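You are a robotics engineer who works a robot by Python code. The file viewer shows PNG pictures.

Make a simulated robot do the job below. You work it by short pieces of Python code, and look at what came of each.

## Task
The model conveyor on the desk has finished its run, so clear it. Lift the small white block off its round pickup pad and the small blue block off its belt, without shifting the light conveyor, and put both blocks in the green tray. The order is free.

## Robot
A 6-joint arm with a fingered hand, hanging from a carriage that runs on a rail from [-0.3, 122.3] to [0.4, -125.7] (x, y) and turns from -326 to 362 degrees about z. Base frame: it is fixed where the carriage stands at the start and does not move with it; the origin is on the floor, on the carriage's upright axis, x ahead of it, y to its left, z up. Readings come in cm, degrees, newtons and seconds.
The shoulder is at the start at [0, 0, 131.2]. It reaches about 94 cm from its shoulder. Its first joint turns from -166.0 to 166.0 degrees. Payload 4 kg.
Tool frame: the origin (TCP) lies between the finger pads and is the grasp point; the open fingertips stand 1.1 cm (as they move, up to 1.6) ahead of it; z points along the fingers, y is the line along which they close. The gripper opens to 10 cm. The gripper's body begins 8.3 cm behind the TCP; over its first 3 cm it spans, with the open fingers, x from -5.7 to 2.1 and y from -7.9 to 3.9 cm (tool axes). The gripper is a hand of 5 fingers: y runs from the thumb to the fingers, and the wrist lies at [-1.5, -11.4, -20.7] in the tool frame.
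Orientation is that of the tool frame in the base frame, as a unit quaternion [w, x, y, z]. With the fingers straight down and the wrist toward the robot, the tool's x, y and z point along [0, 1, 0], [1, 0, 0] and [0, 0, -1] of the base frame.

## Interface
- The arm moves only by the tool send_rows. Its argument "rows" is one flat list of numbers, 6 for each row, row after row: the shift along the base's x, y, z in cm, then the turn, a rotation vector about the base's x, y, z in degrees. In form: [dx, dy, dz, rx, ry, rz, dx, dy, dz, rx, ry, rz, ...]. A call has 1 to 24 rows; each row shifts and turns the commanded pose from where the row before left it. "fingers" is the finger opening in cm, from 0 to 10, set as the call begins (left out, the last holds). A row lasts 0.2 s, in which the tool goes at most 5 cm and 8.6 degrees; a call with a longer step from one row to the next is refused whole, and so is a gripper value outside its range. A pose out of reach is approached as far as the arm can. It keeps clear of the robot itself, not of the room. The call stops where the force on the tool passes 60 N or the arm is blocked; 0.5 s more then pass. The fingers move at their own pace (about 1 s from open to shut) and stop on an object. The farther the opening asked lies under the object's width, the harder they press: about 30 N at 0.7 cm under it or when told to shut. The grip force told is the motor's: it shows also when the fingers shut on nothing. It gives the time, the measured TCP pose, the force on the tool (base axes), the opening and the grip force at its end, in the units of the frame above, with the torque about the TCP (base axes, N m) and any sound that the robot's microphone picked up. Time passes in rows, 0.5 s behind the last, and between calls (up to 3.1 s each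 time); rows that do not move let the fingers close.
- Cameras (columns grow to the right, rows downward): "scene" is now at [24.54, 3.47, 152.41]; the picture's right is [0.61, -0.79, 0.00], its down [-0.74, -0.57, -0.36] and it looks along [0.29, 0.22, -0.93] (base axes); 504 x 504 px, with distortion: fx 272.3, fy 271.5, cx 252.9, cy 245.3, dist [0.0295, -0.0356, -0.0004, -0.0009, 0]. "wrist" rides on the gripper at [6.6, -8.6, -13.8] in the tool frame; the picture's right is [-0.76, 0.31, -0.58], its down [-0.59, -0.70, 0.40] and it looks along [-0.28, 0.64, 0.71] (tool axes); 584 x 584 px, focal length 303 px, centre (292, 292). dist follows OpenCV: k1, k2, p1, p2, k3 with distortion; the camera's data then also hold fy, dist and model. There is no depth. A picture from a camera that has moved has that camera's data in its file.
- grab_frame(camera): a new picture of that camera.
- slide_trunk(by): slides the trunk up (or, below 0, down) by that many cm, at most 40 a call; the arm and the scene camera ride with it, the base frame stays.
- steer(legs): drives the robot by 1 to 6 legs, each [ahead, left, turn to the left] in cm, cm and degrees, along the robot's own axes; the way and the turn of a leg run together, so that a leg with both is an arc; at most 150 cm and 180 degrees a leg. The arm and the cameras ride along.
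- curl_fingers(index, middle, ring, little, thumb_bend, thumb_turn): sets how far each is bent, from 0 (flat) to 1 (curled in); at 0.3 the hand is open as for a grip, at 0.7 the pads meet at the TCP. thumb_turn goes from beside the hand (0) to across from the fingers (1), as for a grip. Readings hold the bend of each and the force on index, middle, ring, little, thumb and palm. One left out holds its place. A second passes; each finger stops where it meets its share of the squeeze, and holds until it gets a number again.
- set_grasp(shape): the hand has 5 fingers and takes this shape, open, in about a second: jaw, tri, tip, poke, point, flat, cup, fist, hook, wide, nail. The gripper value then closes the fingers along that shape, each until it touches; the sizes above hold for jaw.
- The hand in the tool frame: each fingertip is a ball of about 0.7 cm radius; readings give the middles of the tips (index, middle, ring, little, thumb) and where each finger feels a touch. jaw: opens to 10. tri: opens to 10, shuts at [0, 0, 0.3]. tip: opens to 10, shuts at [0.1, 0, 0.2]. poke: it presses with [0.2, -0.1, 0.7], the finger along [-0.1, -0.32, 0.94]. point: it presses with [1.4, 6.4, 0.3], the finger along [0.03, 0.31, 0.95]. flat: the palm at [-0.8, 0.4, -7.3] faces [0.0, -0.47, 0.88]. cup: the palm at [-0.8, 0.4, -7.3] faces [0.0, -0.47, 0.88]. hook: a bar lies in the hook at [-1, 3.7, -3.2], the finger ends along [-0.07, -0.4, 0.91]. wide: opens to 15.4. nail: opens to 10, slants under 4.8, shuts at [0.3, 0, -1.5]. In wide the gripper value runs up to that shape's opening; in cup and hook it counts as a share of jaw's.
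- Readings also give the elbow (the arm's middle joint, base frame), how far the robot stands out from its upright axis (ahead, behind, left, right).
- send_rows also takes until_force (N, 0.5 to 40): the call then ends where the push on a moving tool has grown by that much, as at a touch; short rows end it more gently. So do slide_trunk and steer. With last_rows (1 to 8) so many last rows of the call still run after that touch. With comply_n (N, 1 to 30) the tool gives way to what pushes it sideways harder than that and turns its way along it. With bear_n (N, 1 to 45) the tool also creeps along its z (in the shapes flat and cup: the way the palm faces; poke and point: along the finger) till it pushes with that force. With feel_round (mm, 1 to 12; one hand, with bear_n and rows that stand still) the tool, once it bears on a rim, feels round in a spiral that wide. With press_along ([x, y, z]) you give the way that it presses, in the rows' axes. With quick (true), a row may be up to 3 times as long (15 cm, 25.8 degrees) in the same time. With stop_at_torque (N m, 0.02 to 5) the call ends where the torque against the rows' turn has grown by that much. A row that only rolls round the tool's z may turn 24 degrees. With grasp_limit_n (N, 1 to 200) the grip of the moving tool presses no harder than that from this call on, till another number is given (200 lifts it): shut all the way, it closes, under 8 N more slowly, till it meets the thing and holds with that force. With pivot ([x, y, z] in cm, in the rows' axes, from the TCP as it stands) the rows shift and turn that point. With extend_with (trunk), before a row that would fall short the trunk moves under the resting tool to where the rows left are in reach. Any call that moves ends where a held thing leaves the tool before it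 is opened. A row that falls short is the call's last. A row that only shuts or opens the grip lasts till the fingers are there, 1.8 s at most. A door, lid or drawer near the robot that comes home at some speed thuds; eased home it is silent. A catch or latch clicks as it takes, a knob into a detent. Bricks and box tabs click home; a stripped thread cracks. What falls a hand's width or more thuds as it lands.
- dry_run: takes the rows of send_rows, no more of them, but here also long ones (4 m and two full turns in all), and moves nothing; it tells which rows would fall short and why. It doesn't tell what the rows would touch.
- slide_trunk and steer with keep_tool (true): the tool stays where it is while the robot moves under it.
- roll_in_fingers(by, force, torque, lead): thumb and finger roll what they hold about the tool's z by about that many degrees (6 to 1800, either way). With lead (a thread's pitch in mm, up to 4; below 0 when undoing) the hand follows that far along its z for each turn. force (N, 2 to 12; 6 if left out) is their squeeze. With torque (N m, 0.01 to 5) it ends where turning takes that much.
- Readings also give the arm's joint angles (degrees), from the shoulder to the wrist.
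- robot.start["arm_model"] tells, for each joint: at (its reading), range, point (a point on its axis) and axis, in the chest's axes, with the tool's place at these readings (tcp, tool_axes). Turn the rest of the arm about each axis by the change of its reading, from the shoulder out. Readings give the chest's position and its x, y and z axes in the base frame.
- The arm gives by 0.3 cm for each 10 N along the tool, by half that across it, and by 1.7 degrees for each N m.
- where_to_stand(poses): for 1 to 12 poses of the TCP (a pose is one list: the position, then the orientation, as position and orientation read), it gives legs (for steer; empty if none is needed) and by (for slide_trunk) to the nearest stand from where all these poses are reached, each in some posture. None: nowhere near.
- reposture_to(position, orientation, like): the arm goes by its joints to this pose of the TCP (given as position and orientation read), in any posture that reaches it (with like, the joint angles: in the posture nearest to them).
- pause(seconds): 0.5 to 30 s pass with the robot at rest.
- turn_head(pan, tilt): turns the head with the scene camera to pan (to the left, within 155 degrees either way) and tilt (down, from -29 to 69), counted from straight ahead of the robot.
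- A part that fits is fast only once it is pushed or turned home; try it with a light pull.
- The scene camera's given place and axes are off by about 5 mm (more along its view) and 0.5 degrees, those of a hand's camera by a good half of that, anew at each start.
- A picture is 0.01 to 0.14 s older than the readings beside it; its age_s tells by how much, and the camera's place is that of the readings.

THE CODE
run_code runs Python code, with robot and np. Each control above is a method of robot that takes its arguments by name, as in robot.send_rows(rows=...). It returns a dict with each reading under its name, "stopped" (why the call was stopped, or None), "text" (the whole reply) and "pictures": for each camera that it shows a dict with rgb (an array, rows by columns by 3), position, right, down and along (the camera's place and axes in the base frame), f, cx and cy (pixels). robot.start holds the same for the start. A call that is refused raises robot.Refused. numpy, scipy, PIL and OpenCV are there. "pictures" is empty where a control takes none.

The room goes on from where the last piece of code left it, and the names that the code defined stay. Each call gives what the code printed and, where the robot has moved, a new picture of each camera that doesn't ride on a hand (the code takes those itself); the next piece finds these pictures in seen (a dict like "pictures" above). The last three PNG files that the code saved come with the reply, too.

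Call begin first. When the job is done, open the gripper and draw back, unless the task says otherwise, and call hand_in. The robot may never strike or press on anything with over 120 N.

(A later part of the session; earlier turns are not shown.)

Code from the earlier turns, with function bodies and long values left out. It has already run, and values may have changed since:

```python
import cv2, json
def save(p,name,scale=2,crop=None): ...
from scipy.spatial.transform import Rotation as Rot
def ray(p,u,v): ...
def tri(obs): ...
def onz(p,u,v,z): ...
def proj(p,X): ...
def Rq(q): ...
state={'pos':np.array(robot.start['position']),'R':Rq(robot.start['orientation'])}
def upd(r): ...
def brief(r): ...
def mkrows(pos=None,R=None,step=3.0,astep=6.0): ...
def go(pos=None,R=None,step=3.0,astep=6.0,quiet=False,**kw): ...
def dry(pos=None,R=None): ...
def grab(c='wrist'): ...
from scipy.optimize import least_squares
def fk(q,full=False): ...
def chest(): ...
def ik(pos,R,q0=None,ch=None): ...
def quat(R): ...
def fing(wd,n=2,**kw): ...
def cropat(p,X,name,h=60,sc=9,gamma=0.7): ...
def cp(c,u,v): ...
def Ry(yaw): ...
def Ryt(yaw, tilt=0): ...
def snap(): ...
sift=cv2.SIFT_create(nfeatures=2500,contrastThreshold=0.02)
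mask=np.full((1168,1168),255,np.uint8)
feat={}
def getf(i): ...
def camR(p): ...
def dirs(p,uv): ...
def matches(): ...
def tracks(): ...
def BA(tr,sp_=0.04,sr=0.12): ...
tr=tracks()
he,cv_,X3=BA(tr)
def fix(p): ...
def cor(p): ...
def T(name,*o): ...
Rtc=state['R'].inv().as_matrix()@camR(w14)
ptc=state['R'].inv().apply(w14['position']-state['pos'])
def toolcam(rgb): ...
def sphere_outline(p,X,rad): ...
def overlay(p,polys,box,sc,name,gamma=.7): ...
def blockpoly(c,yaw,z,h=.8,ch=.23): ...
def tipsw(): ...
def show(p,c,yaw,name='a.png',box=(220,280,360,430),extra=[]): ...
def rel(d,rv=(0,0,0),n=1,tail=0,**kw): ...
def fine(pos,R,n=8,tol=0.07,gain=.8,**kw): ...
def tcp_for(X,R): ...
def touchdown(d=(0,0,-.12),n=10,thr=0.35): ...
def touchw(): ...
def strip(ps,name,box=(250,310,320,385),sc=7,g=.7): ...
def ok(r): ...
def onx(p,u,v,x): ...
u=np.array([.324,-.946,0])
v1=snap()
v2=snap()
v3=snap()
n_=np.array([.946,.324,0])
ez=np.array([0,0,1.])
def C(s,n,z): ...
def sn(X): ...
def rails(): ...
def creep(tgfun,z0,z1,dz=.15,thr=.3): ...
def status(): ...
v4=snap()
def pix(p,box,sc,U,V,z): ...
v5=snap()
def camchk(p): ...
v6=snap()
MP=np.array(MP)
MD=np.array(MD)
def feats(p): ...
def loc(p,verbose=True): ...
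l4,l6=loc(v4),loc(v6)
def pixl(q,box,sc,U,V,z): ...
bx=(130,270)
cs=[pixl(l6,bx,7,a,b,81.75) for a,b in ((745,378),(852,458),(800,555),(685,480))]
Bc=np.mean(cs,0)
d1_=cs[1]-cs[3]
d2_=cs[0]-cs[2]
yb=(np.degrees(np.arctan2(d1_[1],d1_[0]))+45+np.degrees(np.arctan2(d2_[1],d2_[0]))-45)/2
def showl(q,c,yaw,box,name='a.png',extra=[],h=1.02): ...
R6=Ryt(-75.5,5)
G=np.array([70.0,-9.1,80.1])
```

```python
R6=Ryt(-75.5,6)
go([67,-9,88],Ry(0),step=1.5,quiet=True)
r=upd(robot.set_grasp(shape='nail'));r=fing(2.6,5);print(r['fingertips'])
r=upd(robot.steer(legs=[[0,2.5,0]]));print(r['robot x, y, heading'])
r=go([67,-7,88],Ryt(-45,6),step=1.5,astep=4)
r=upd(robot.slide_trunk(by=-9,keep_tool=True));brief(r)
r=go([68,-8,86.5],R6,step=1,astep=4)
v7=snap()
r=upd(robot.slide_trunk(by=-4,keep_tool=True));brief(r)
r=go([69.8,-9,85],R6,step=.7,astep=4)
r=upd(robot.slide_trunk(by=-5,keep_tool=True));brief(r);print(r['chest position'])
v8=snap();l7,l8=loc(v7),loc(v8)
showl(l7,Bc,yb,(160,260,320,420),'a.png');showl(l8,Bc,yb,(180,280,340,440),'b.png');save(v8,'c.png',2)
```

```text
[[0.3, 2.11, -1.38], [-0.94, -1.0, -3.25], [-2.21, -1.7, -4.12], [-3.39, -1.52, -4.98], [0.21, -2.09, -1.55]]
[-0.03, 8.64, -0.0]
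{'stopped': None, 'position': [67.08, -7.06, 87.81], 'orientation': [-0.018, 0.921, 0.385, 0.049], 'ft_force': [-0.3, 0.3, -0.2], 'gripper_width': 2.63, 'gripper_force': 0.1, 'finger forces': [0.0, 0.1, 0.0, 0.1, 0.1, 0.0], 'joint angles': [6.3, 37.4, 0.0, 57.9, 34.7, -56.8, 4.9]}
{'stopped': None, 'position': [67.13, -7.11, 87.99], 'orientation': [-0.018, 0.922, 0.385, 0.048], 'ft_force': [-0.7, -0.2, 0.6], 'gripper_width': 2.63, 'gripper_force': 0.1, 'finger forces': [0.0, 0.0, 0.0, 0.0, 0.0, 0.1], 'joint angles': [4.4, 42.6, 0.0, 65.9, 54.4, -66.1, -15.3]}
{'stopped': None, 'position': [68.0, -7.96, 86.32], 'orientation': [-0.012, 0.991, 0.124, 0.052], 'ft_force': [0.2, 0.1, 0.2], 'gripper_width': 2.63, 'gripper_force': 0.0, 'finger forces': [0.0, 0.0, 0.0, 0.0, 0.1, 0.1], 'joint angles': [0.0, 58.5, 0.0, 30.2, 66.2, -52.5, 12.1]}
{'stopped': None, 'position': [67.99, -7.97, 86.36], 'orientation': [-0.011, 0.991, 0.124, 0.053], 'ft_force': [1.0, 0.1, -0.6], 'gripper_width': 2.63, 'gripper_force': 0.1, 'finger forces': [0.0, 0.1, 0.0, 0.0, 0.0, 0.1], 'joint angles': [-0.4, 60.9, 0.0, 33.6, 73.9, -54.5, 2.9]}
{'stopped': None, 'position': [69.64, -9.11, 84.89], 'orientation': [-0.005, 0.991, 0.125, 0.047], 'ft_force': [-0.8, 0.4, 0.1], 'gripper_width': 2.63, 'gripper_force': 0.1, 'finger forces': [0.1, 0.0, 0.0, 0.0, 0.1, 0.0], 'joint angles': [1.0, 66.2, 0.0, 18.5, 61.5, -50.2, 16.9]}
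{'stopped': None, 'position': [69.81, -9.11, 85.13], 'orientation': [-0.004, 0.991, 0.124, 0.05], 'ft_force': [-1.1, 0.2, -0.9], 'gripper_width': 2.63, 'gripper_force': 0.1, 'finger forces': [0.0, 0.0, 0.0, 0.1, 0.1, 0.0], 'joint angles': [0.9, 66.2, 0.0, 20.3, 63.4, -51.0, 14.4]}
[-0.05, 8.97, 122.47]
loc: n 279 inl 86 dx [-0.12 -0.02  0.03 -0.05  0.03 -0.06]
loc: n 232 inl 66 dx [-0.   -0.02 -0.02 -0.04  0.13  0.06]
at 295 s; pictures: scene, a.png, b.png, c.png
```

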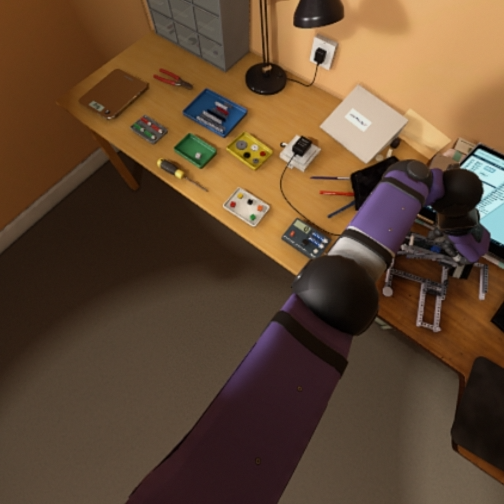

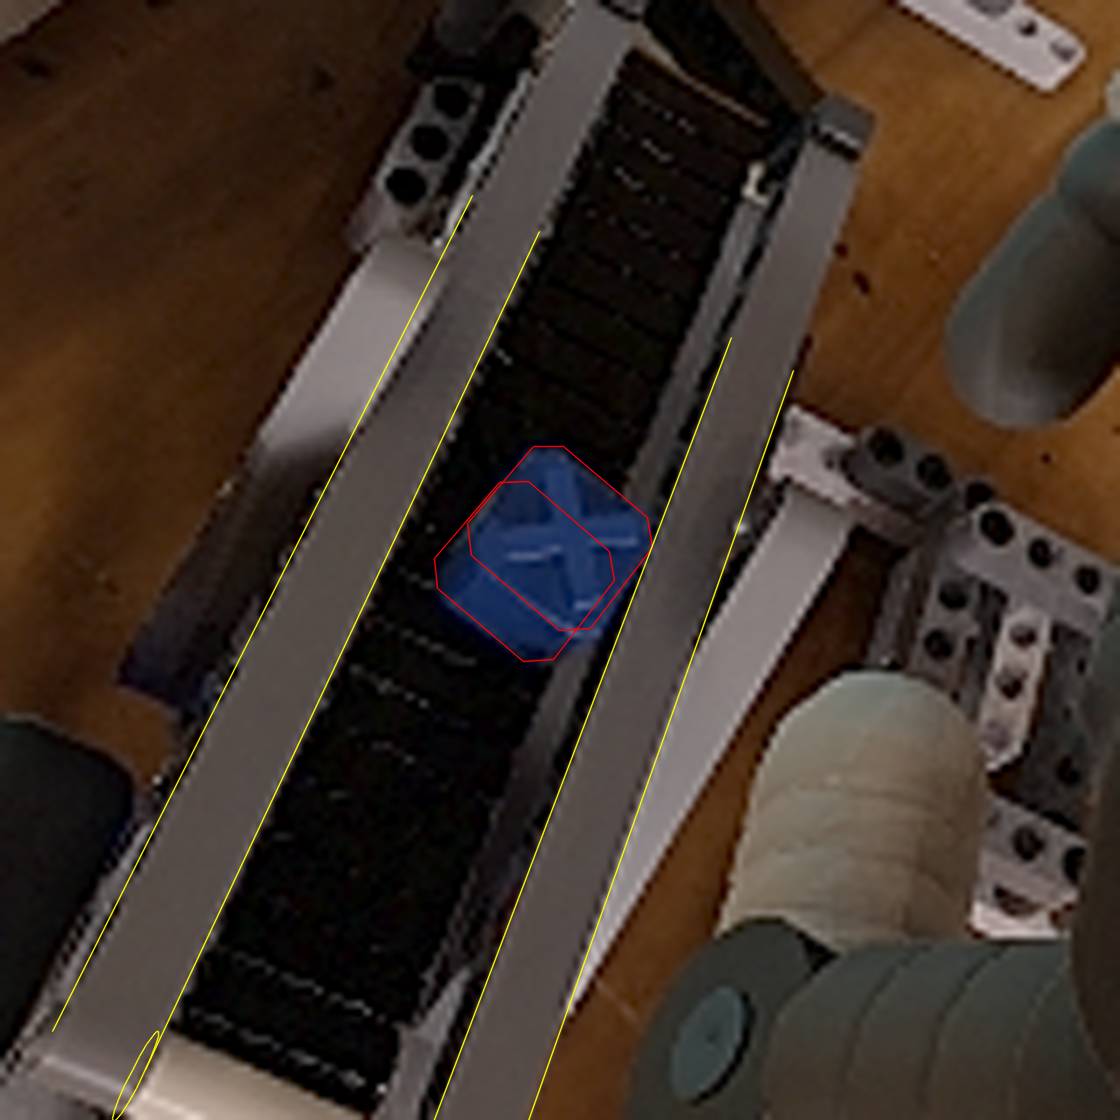

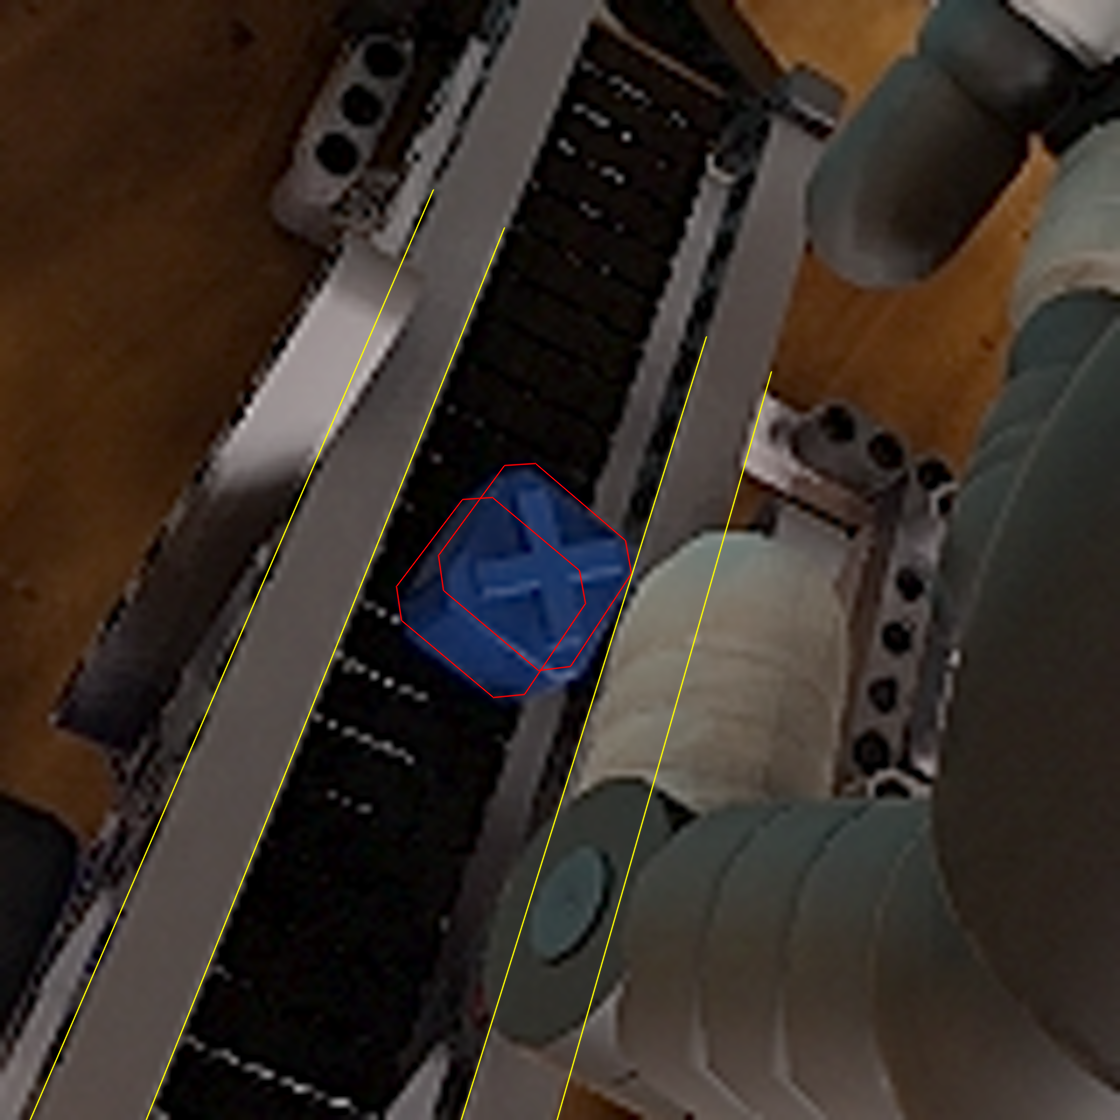

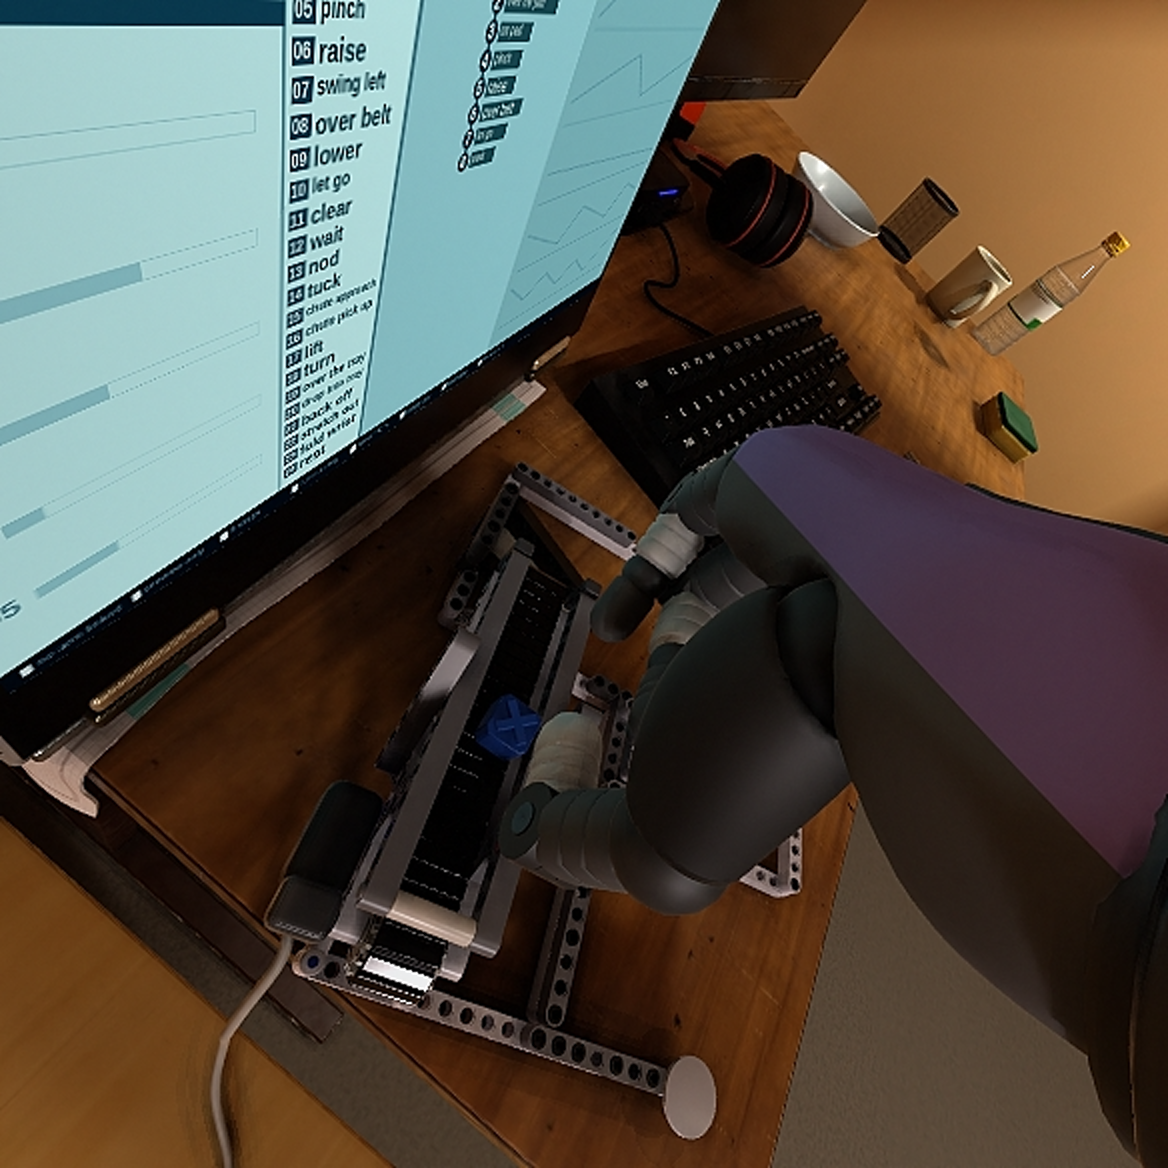

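```python
print(state['r']['text'])
def o_(q,box,U,V): return (q,box[0]+(U+.5)/7-.5,box[1]+(V+.5)/7-.5)
b6,b7,b8=(130,270),(160,260),(180,280)
for nm,a,b,c in (('c',(772,466),(568,537),(546,570)),('far+s',(852,458),(545,450),(520,468)),('near+s',(800,555),(650,532),(628,556)),('far-s',(745,378),(478,548),(447,585)),('near-s',(685,480),(590,632),(565,675))):
    X,e=tri([o_(l6,b6,*a),o_(l7,b7,*b),o_(l8,b8,*c)]);print(nm,X,sn(X),e)
X,e=tri([o_(l7,b7,443,590),o_(l8,b8,403,622),o_(l6,b6,700,400)]);print('bottom far-s',sn(X),e)
dry([70,-9.2,79.8],R6)
```

```text
time_s: 294.7
position: [69.81, -9.11, 85.13]
orientation: [-0.004, 0.991, 0.124, 0.05]
ft_force: [-0.1, -0.7, -0.1]
mean force: [-0.03, 0.14, -0.2]
torque: [-0.02, 0.0, 0.03]
gripper_width: 2.63
gripper_force: 0.0
shape: nail
bend: [0.71, 0.91, 0.94, 0.96, 0.48, 1.0]
finger forces: [0.0, 0.0, 0.0, 0.0, 0.0, 0.0]
fingertips: [[0.3, 2.11, -1.38], [-0.94, -1.0, -3.25], [-2.21, -1.7, -4.12], [-3.39, -1.52, -4.98], [0.21, -2.09, -1.55]]
joint angles: [0.9, 66.2, 0.0, 20.3, 63.4, -51.0, 14.4]
elbow: [35.51, 8.74, 110.87]
trunk travel left (down, up): [-33.7, 26.3]
robot x, y, heading: [-0.03, 8.63, -0.0]
stands out: [73.9, 9.4, 10.8, 24.4]
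chest position: [-0.05, 8.97, 122.47]
chest axes: [[1.0, 0.0025, 0.0], [-0.0025, 1.0, 0.0], [0.0, 0.0, 1.0]]
head pan, tilt: [37.4, 68.8]
c [69.93 -9.1  81.89] [ 5.92 -0.37 81.89] [0.01, 0.01, 0.02]
far+s [70.71 -9.8  81.66] [ 6.83  0.14 81.66] [0.03, 0.03, 0.02]
near+s [69.37 -9.83 81.83] [ 6.43 -1.13 81.83] [0.02, 0.01, 0.01]
far-s [70.52 -8.35 81.84] [ 5.4   0.43 81.84] [0.03, 0.01, 0.03]
near-s [69.17 -8.44 81.96] [ 5.05 -0.87 81.96] [0.0, 0.03, 0.03]
bottom far-s [ 5.29  0.45 80.95] [0.04, 0.04, 0.06]
every row is in reach
fingertips at the last pose, as now bent (base frame): [[70.7, -11.2, 81.1], [68.6, -8.4, 82.8], [67.0, -8.2, 83.5], [65.8, -8.6, 84.2], [69.5, -7.1, 81.2]]
at 295 s; pictures: scene
```

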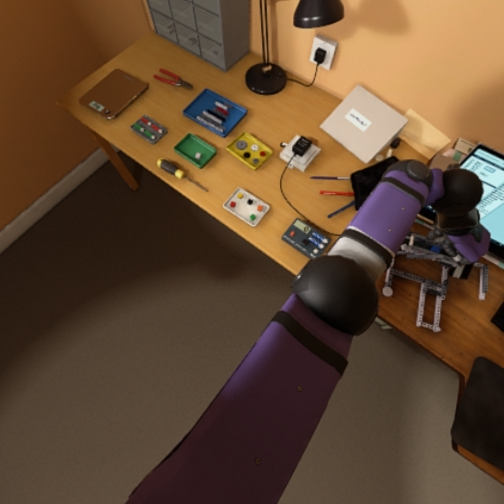

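```python
ptc=np.array([6.58,-8.62,-13.8])
tc=toolcam(v8['rgb'])
IT=np.array([.24,2.1,-1.4]);TT=np.array([.2,-2.12,-1.5])
overlay(tc,[(sphere_outline(tc,IT,.68),(0,255,0)),(sphere_outline(tc,TT,.78),(0,255,0))],(240,270,350,430),7,'a.png')
Rc_t=camR(tc);pc_t=tc['position']
def toolpose(l):
    Rw=camR(l)@Rc_t.T;return l['position']-Rw@pc_t,Rot.from_matrix(Rw)
def where(l):
    p_,R_=toolpose(l);print('TCP',p_.round(2),'read',state['pos'],'index',sn(p_+R_.apply(IT)),'thumb',sn(p_+R_.apply(TT)),'IP',sn(p_+R_.apply([.1,-4.6,-2.7])));return p_,R_
where(l8)
```

```text
TCP [69.74 -9.03 85.01] read [69.81 -9.11 85.13] index [ 7.89 -0.59 86.43] thumb [ 3.68 -0.29 86.51] IP [ 1.18 -0.3  87.68]
at 295 s; pictures: a.png
```

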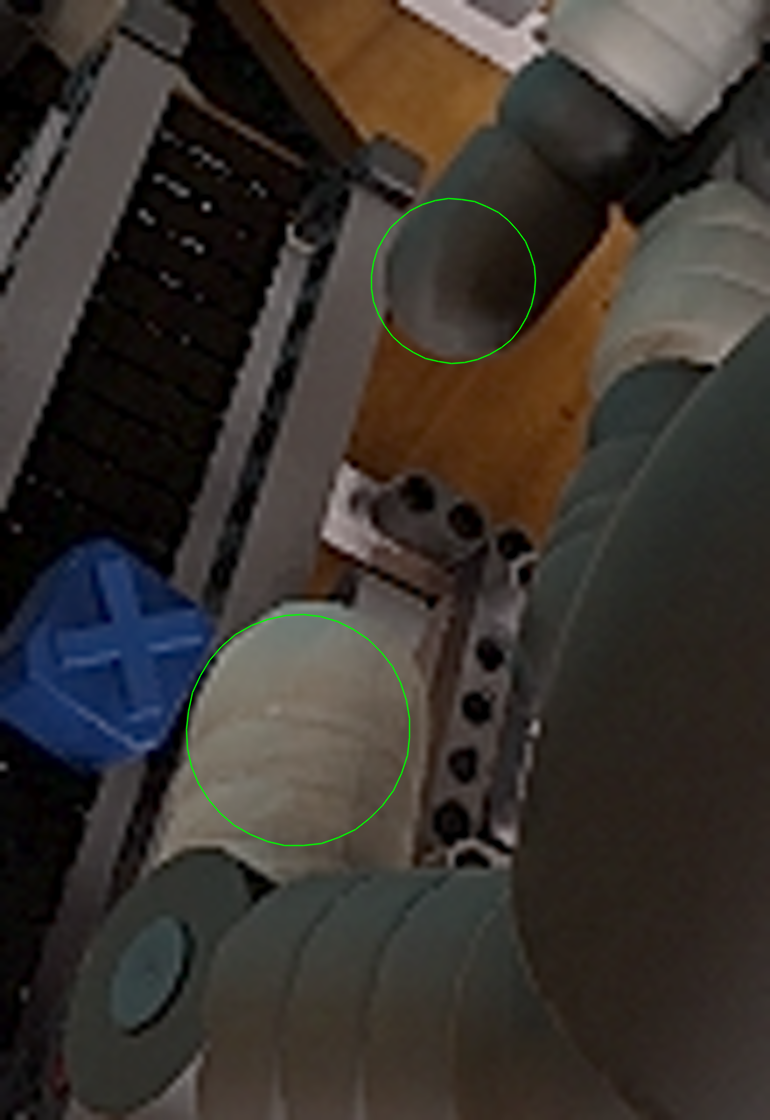

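```python
IT=np.array([.17,2.1,-1.4]);TT=np.array([.13,-2.12,-1.5])
Bc=C(5.93,-.36,81.82);yb=3.5
r=rel(.23*n_+.14*u,n=2)
r=upd(robot.slide_trunk(by=-3.2,until_force=2));brief(r);print(r['chest position'])
v9=snap();l9=loc(v9);where(l9)
showl(l9,Bc,yb,(210,270,360,430),'a.png')
```

```text
{'stopped': None, 'position': [70.03, -9.18, 81.88], 'orientation': [-0.005, 0.991, 0.124, 0.048], 'ft_force': [-0.2, -0.4, -0.7], 'gripper_width': 2.63, 'gripper_force': 0.0, 'finger forces': [0.0, 0.0, 0.0, 0.0, 0.0, 0.1], 'joint angles': [1.1, 67.6, 0.0, 17.1, 61.3, -50.2, 16.9]}
[-0.02, 9.06, 119.27]
loc: n 160 inl 45 dx [-0.01 -0.03  0.01  0.04 -0.09 -0.04]
TCP [70.01 -9.15 81.81] read [70.03 -9.19 81.88] index [ 8.08 -0.45 83.22] thumb [ 3.87 -0.16 83.31] IP [ 1.39 -0.1  84.49]
at 299 s; pictures: scene, a.png
```

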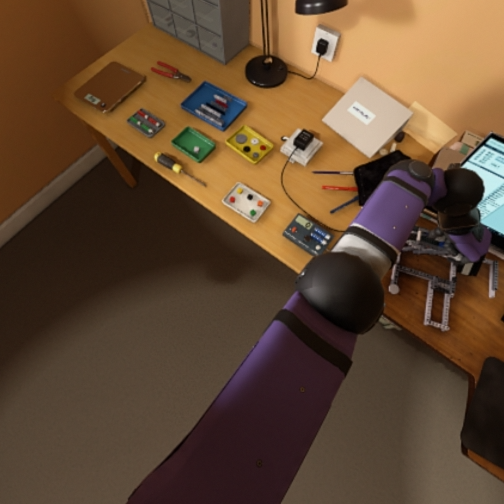

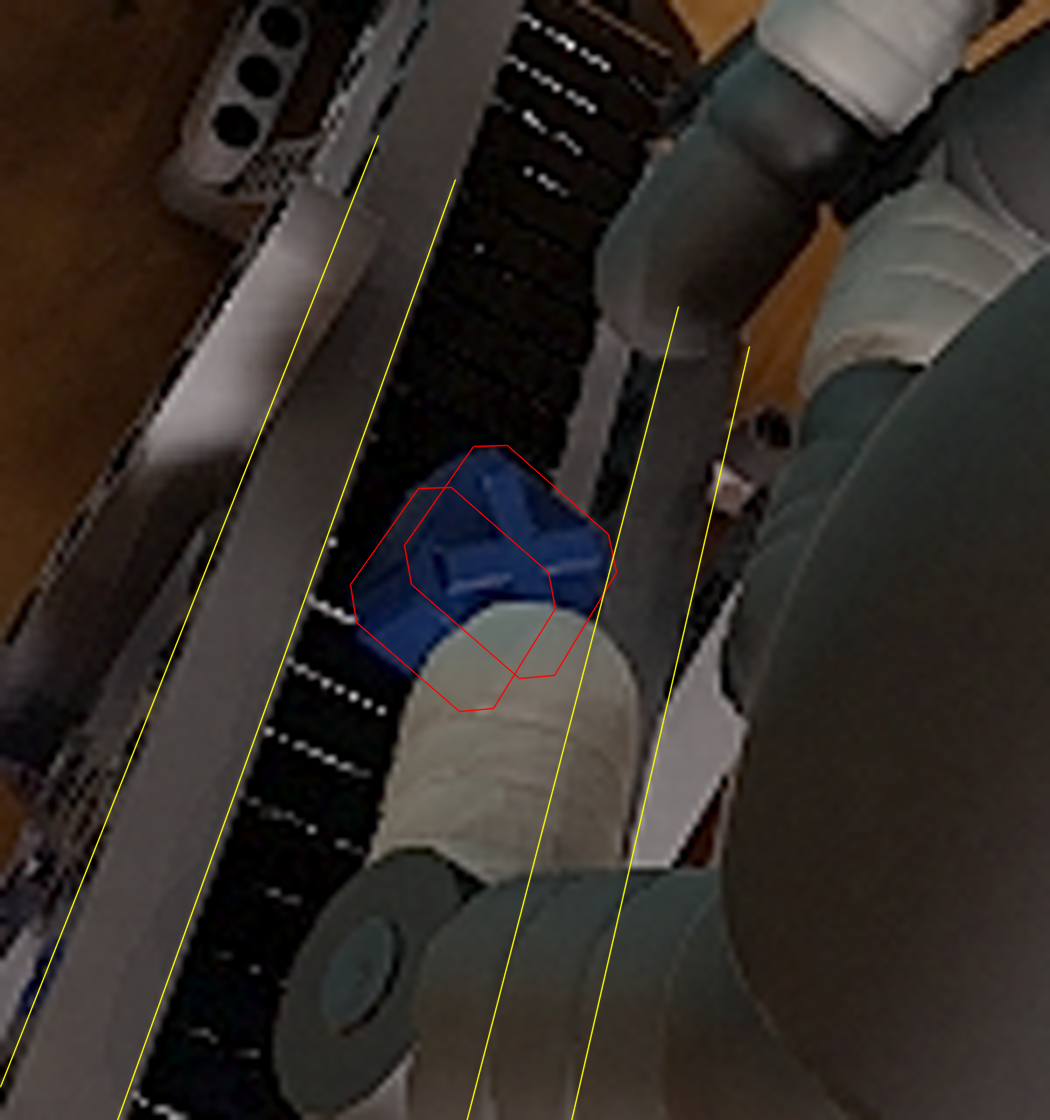

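```python
def tdown(steps):
    for d in steps:
        r=upd(robot.slide_trunk(by=-d,until_force=2));ff=r['finger forces']
        print(r['position'],r['chest position'][2],ff,r['ft_force'],r.get('touch'),r['stopped'])
        if max(ff)>.3 or r['stopped']: break
    return r
r=tdown([.4,.3,.25,.2,.15,.12,.12,.1,.1,.1])
v10=snap();l10=loc(v10);p_,R_=where(l10)
print([None if t is None else sn(p_+R_.apply(t)) for t in (state['r'].get('touch') or [])],state['r']['finger forces'])
showl(l10,Bc,yb,(210,270,360,430),'a.png')
```

```text
[70.12, -9.07, 81.35] 118.79 [0.0, 0.0, 0.0, 0.0, 0.0, 0.0] [0.3, 0.5, 0.2] None None
[70.09, -9.19, 81.17] 118.79 [0.1, 0.0, 0.0, 0.0, 0.0, 0.0] [0.5, 0.2, -0.5] None None
[70.04, -9.08, 80.96] 118.46 [0.0, 0.1, 0.0, 0.0, 0.1, 0.0] [-0.6, -0.3, 0.2] None None
[70.1, -9.27, 80.6] 117.79 [0.0, 0.1, 0.0, 0.0, 0.0, 0.0] [0.6, -0.8, 0.0] None None
[70.0, -9.19, 80.5] 117.79 [0.0, 0.0, 0.0, 0.1, 0.0, 0.1] [0.6, 0.0, 0.0] None None
[70.16, -9.18, 80.4] 117.8 [0.0, 0.2, 0.1, 0.0, 0.1, 0.0] [0.0, -0.1, 0.6] [None, [-1.18, 1.57, -2.52], None, None, None] None
[70.18, -9.18, 80.37] 117.8 [0.0, 1.7, 0.1, 0.0, 0.1, 0.0] [0.0, 0.1, 1.5] [None, [-1.36, 1.2, -2.48], None, None, None] None
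loc: n 116 inl 30 dx [-0.19 -0.01 -0.02  0.02 -0.    0.05]
TCP [70.05 -9.16 80.38] read [70.19 -9.2  80.38] index [ 8.1  -0.41 81.8 ] thumb [ 3.89 -0.12 81.87] IP [ 1.41 -0.06 83.06]
[None, array([ 7.01, -1.95, 82.73]), None, None, None] [0.0, 2.0, 0.1, 0.0, 0.0, 0.0]
at 305 s; pictures: scene, a.png
```

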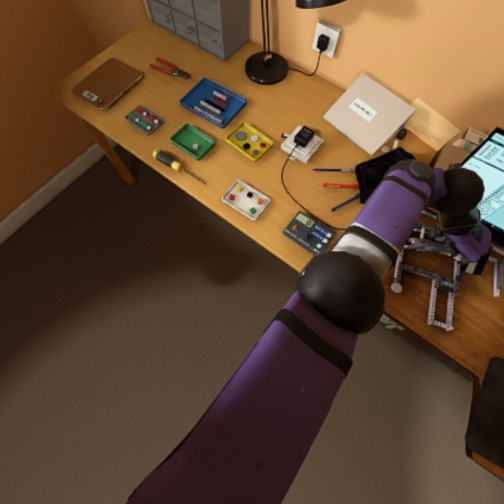

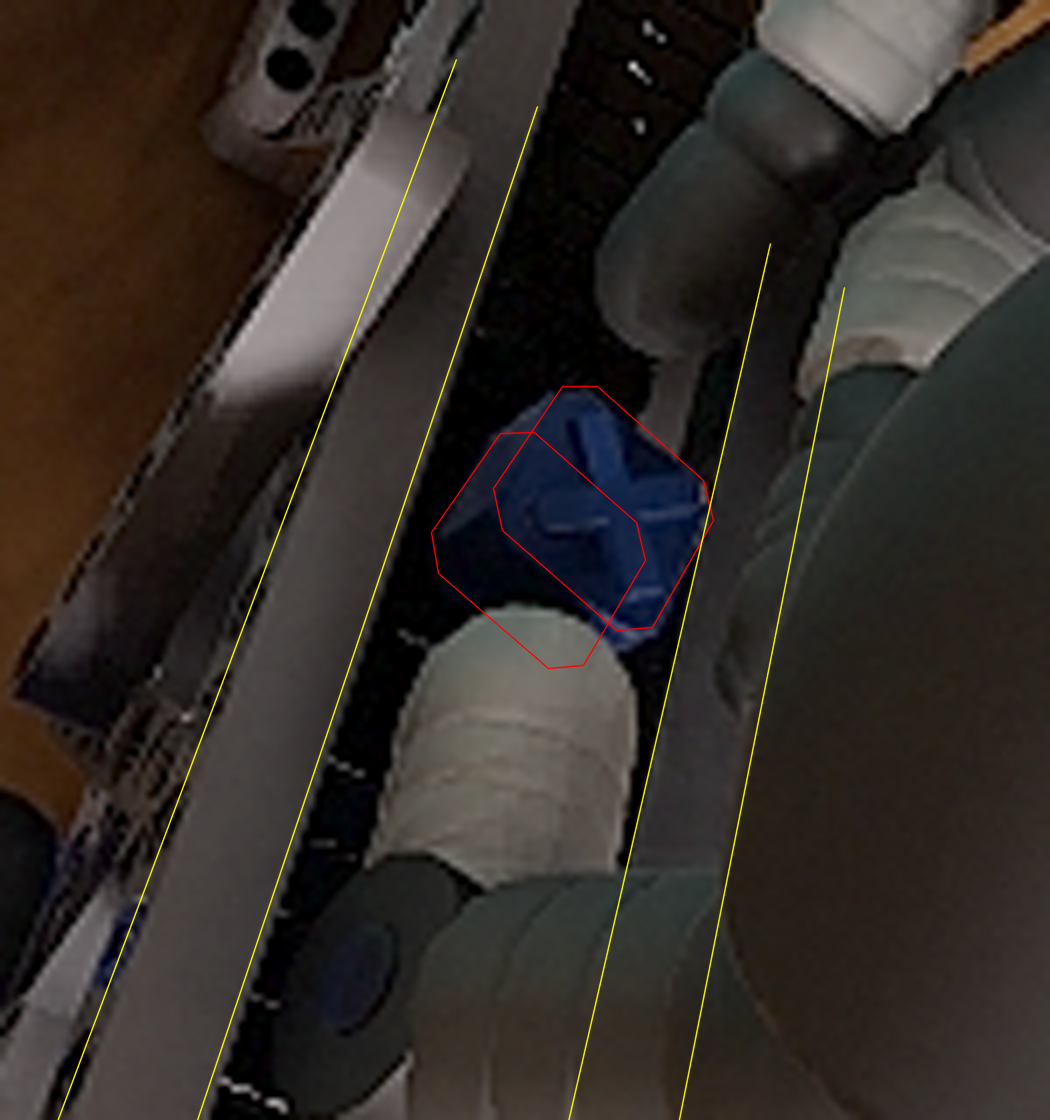

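```python
r=rel(.08*ez+.03*n_);print(r['finger forces'],r['position'])
r=fing(0.0,9,grasp_limit_n=3);print(r['text'])
v11=grab();l11=loc(v11);p_,R_=where(l11)
print([None if t is None else sn(p_+R_.apply(t)) for t in (state['r'].get('touch') or [])])
showl(l11,Bc,yb,(210,270,360,430),'a.png')
```

```text
[0.0, 2.0, 0.0, 0.0, 0.0, 0.1] [70.18, -9.19, 80.39]
time_s: 307.6
position: [70.09, -9.11, 80.4]
orientation: [-0.006, 0.991, 0.124, 0.049]
ft_force: [-0.3, 0.8, 0.9]
mean force: [0.01, 0.19, 1.44]
torque: [0.03, 0.01, -0.03]
gripper_width: 1.08
gripper_force: 3.5
shape: nail
bend: [0.75, 0.96, 0.98, 1.0, 0.47, 1.0]
finger forces: [3.8, 0.1, 0.1, 0.0, 4.7, 0.0]
fingertips: [[0.47, 1.17, -1.47], [-0.91, -1.44, -3.98], [-2.34, -1.91, -4.8], [-3.27, -1.67, -5.48], [0.29, -1.45, -1.53]]
touch: [[0.41, 0.67, -1.41], -, -, -, [0.06, -0.77, -0.94]]
joint angles: [1.1, 67.7, 0.0, 16.9, 61.1, -50.1, 17.2]
elbow: [35.95, 8.27, 107.47]
joints allow a turn about the tool's z of: [0.0, -50.0]
trunk travel left (down, up): [-29.0, 31.0]
robot x, y, heading: [-0.03, 8.63, -0.0]
stands out: [74.3, 9.4, 10.8, 23.9]
chest position: [0.0, 9.1, 117.8]
chest axes: [[1.0, 0.0025, 0.0], [-0.0025, 1.0, 0.0001], [0.0, -0.0001, 1.0]]
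head pan, tilt: [37.4, 68.8]
loc: n 110 inl 28 dx [-0.15 -0.02 -0.02 -0.03  0.1  -0.06]
TCP [70.04 -9.13 80.35] read [70.09 -9.11 80.4 ] index [ 8.07 -0.41 81.77] thumb [ 3.86 -0.12 81.85] IP [ 1.38 -0.06 83.03]
[array([ 6.67, -0.06, 81.79]), None, None, None, array([ 5.21, -0.24, 81.29])]
at 308 s; pictures: scene, a.png
```

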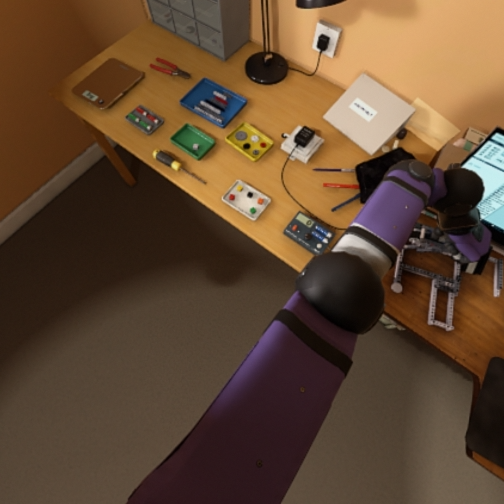

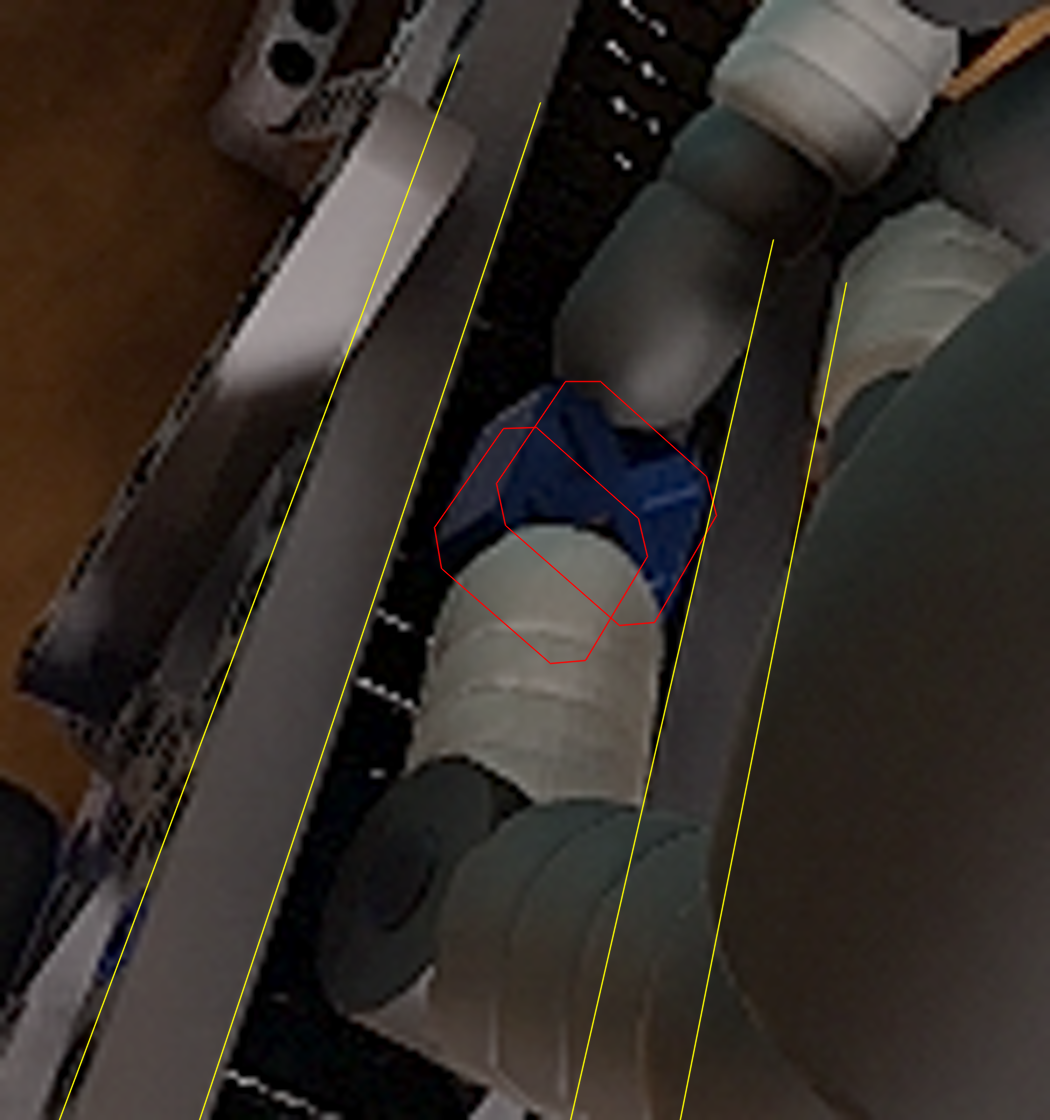

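```python
r=rel(.25*ez,n=2);brief(r)
r=rel(.27*n_-.3*u,rv=(0,0,3.5),n=4,until_force=1.5);brief(r)
v12=snap();l12=loc(v12);p_,R_=where(l12)
print([None if t is None else sn(p_+R_.apply(t)) for t in (state['r'].get('touch') or [])],state['r'].get('mean force'))
showl(l12,C(5.63,-.05,82.0),15,(210,270,360,430),'a.png')
```

```text
{'stopped': None, 'position': [70.13, -9.09, 80.6], 'orientation': [-0.006, 0.991, 0.123, 0.049], 'ft_force': [-0.7, 0.2, -0.1], 'gripper_width': 1.04, 'gripper_force': 2.9, 'finger forces': [3.0, 0.0, 0.0, 0.0, 3.2, 0.0], 'joint angles': [1.1, 67.7, 0.0, 17.4, 61.7, -50.4, 16.5]}
  > touch: [[0.38, 0.74, -1.45], -, -, -, [0.22, -0.78, -0.94]]
{'stopped': None, 'position': [70.4, -8.83, 80.63], 'orientation': [-0.005, 0.987, 0.156, 0.048], 'ft_force': [-0.4, 1.2, -0.2], 'gripper_width': 1.03, 'gripper_force': 3.4, 'finger forces': [3.2, 0.1, 0.0, 0.1, 3.3, 0.0], 'joint angles': [1.1, 64.4, 0.0, 24.6, 62.6, -52.0, 10.6]}
  > touch: [[0.41, 0.73, -1.39], -, -, -, [0.2, -0.77, -0.91]]
loc: n 143 inl 39 dx [-0.09  0.03 -0.    0.08  0.16  0.02]
TCP [70.24 -8.78 80.53] read [70.39 -8.82 80.61] index [ 7.81  0.02 81.95] thumb [ 3.59  0.05 82.03] IP [ 1.1  -0.05 83.2 ]
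[array([ 6.4 ,  0.25, 81.92]), None, None, None, array([ 4.94,  0.11, 81.51])] [0.02, 0.48, -0.07]
at 310 s; pictures: scene, a.png
```

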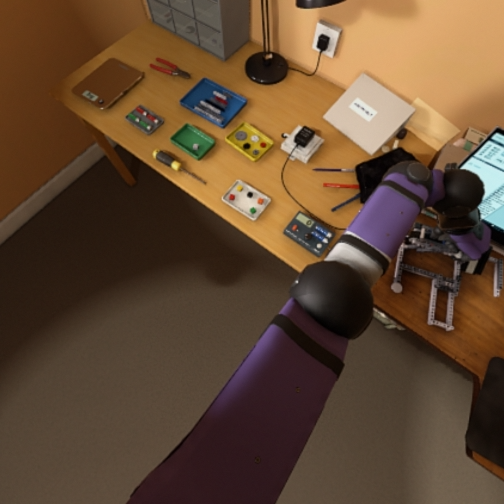

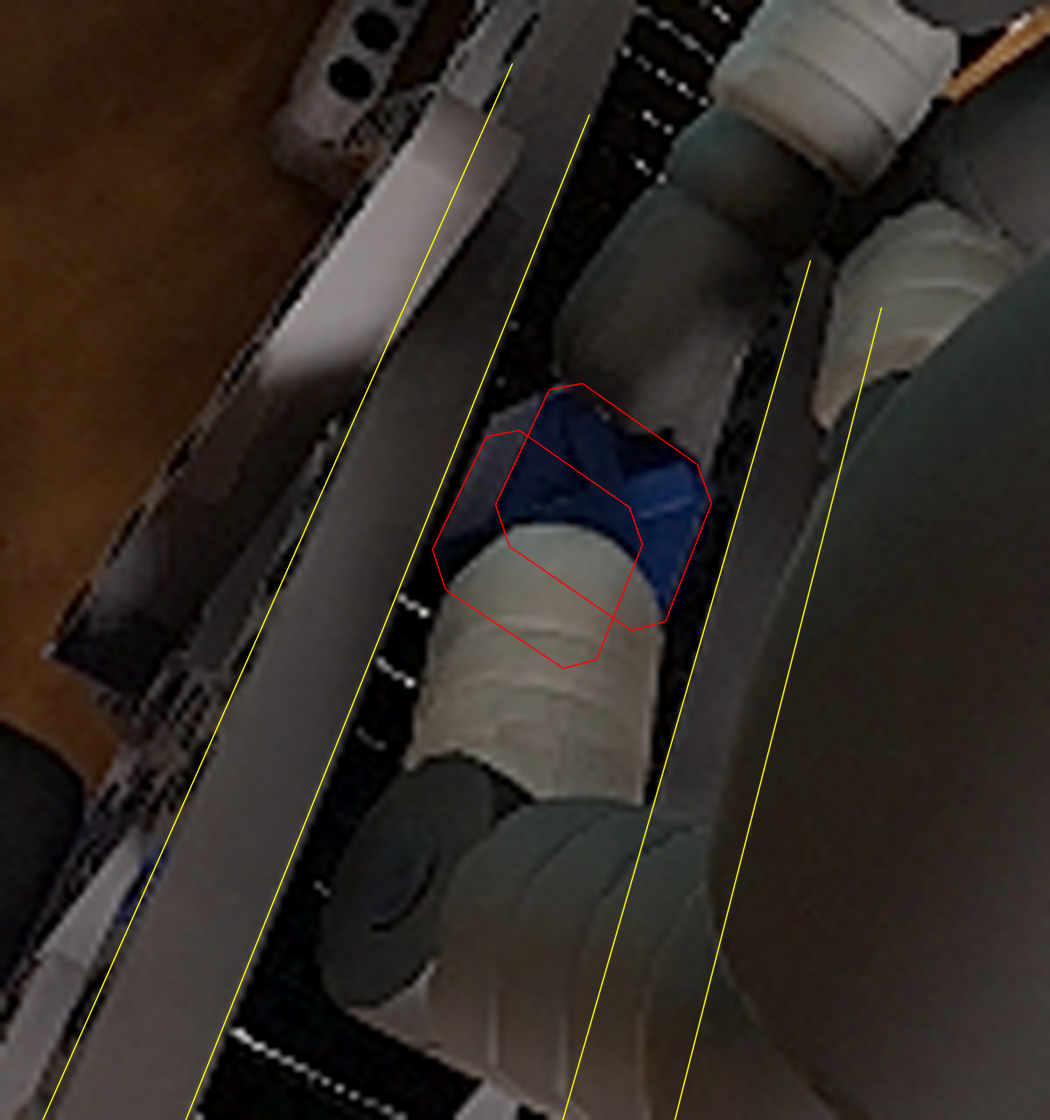

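```python
r=upd(robot.slide_trunk(by=-.12,until_force=2))
r=fing(2.5,5);brief(r);print(r['fingertips'])
if max(r['finger forces'])<.3: r=tdown([.1,.1,.1,.1,.1,.1])
v13=snap();l13=loc(v13);p_,R_=where(l13)
print([None if t is None else sn(p_+R_.apply(t)) for t in (state['r'].get('touch') or [])],state['r'].get('mean force'))
showl(l13,C(5.6,-.05,81.8),15,(210,270,360,430),'a.png')
```

```text
{'stopped': None, 'position': [70.43, -8.7, 80.53], 'orientation': [-0.005, 0.987, 0.156, 0.048], 'ft_force': [1.0, -0.2, -0.8], 'gripper_width': 2.45, 'gripper_force': 0.1, 'finger forces': [0.1, 0.1, 0.1, 0.1, 0.0, 0.1], 'joint angles': [1.1, 64.6, 0.0, 24.7, 63.0, -52.2, 10.2]}
[[0.28, 2.0, -1.38], [-0.77, -1.23, -3.33], [-2.43, -1.77, -4.03], [-3.32, -1.63, -4.85], [0.31, -2.02, -1.46]]
[70.29, -8.82, 80.32] 117.52 [0.0, 0.0, 0.0, 0.0, 0.0, 0.1] [1.0, -0.4, -0.9] None None
[70.34, -8.83, 80.37] 117.52 [0.0, 0.1, 0.0, 0.1, 0.0, 0.0] [0.0, -0.4, -0.3] None None
[70.36, -8.91, 80.2] 117.52 [0.0, 0.0, 0.0, 0.1, 0.0, 0.1] [-0.4, -0.4, 0.4] None None
[70.33, -8.82, 80.16] 117.53 [0.0, 0.2, 0.1, 0.0, 0.1, 0.0] [-0.1, -0.5, -0.3] None None
[70.29, -8.77, 79.99] 117.08 [0.0, 0.1, 0.4, 0.0, 0.0, 0.0] [0.0, 0.6, 0.2] None None
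loc: n 121 inl 24 dx [-0.21 -0.   -0.02  0.05  0.14  0.12]
TCP [70.26 -8.81 79.99] read [70.31 -8.77 79.99] index [ 7.85  0.03 81.41] thumb [ 3.63  0.06 81.48] IP [ 1.14 -0.05 82.66]
[None, None, array([ 6.98, -2.84, 82.68]), None, None] [-0.25, -0.23, 0.62]
at 317 s; pictures: scene, a.png
```

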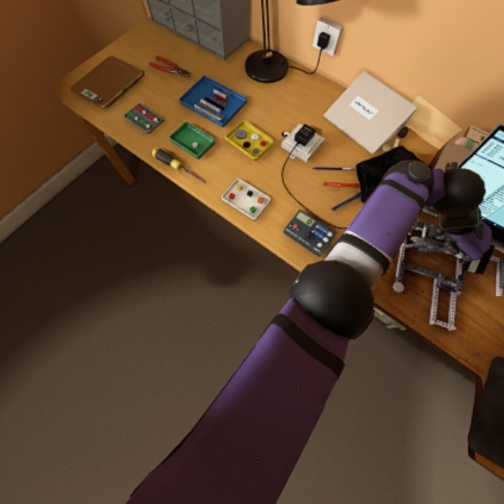

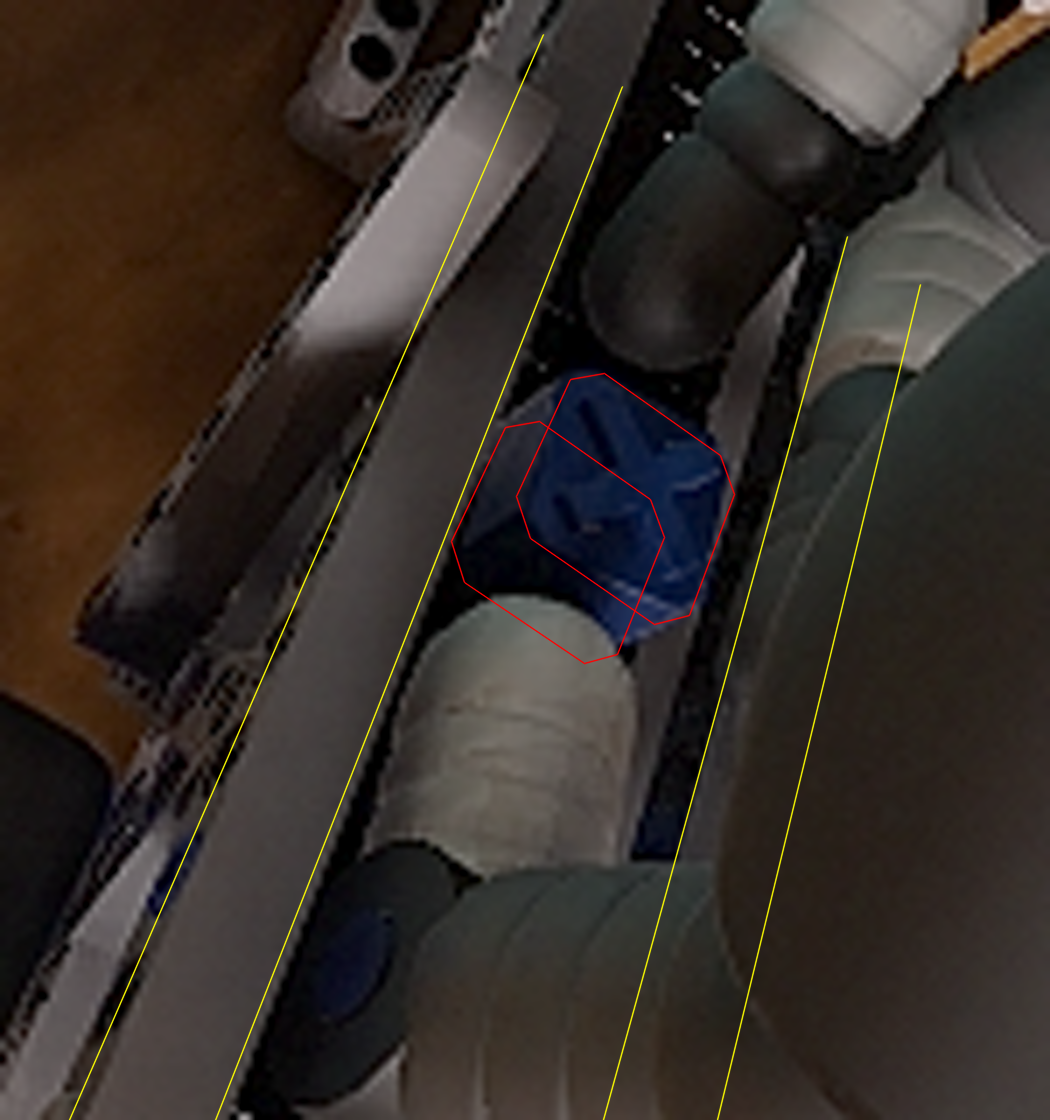

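```python
r=fing(0.0,8,grasp_limit_n=5);brief(r);print(r['fingertips'],r.get('mean force'))
pg=[grab()]
r=upd(robot.slide_trunk(by=.6,until_force=2));brief(r)
pg.append(grab())
r=upd(robot.pause(seconds=6));brief(r);print(r.get('mean force'))
pg.append(grab())
strip(pg,'a.png',box=(265,295,335,385),g=.55)
```

```text
{'stopped': None, 'position': [70.3, -8.76, 79.96], 'orientation': [-0.005, 0.987, 0.155, 0.048], 'ft_force': [-0.1, 0.6, -1.0], 'gripper_width': 1.13, 'gripper_force': 5.1, 'finger forces': [5.2, 0.0, 0.1, 0.0, 5.3, 0.1], 'joint angles': [1.1, 64.5, 0.0, 24.6, 62.7, -52.1, 10.5]}
  > touch: [[0.42, 0.82, -1.48], -, -, -, [0.29, -0.85, -1.52]]
[[0.34, 1.27, -1.5], [-0.83, -1.54, -4.62], [-2.26, -1.92, -5.22], [-3.13, -1.68, -6.0], [0.32, -1.5, -1.49]] [-0.01, 0.07, 0.22]
{'stopped': None, 'position': [70.41, -8.75, 80.6], 'orientation': [-0.005, 0.987, 0.155, 0.048], 'ft_force': [0.1, 0.7, 0.1], 'gripper_width': 1.13, 'gripper_force': 5.2, 'finger forces': [5.2, 0.1, 0.0, 0.0, 5.2, 0.0], 'joint angles': [1.1, 64.5, 0.0, 24.6, 62.8, -52.1, 10.4]}
  > touch: [[0.33, 0.76, -1.51], -, -, -, [0.28, -0.8, -1.52]]
{'stopped': None, 'position': [70.42, -8.75, 80.63], 'orientation': [-0.005, 0.987, 0.155, 0.048], 'ft_force': [0.5, 0.1, -0.2], 'gripper_width': 1.11, 'gripper_force': 5.1, 'finger forces': [5.8, 0.0, 0.0, 0.0, 5.7, 0.0], 'joint angles': [1.1, 64.5, 0.0, 24.7, 62.8, -52.1, 10.4]}
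  > touch: [[0.31, 0.78, -1.56], -, -, -, [0.49, -0.84, -1.48]]
[0.03, -0.03, -0.06]
at 326 s; pictures: scene, a.png
```

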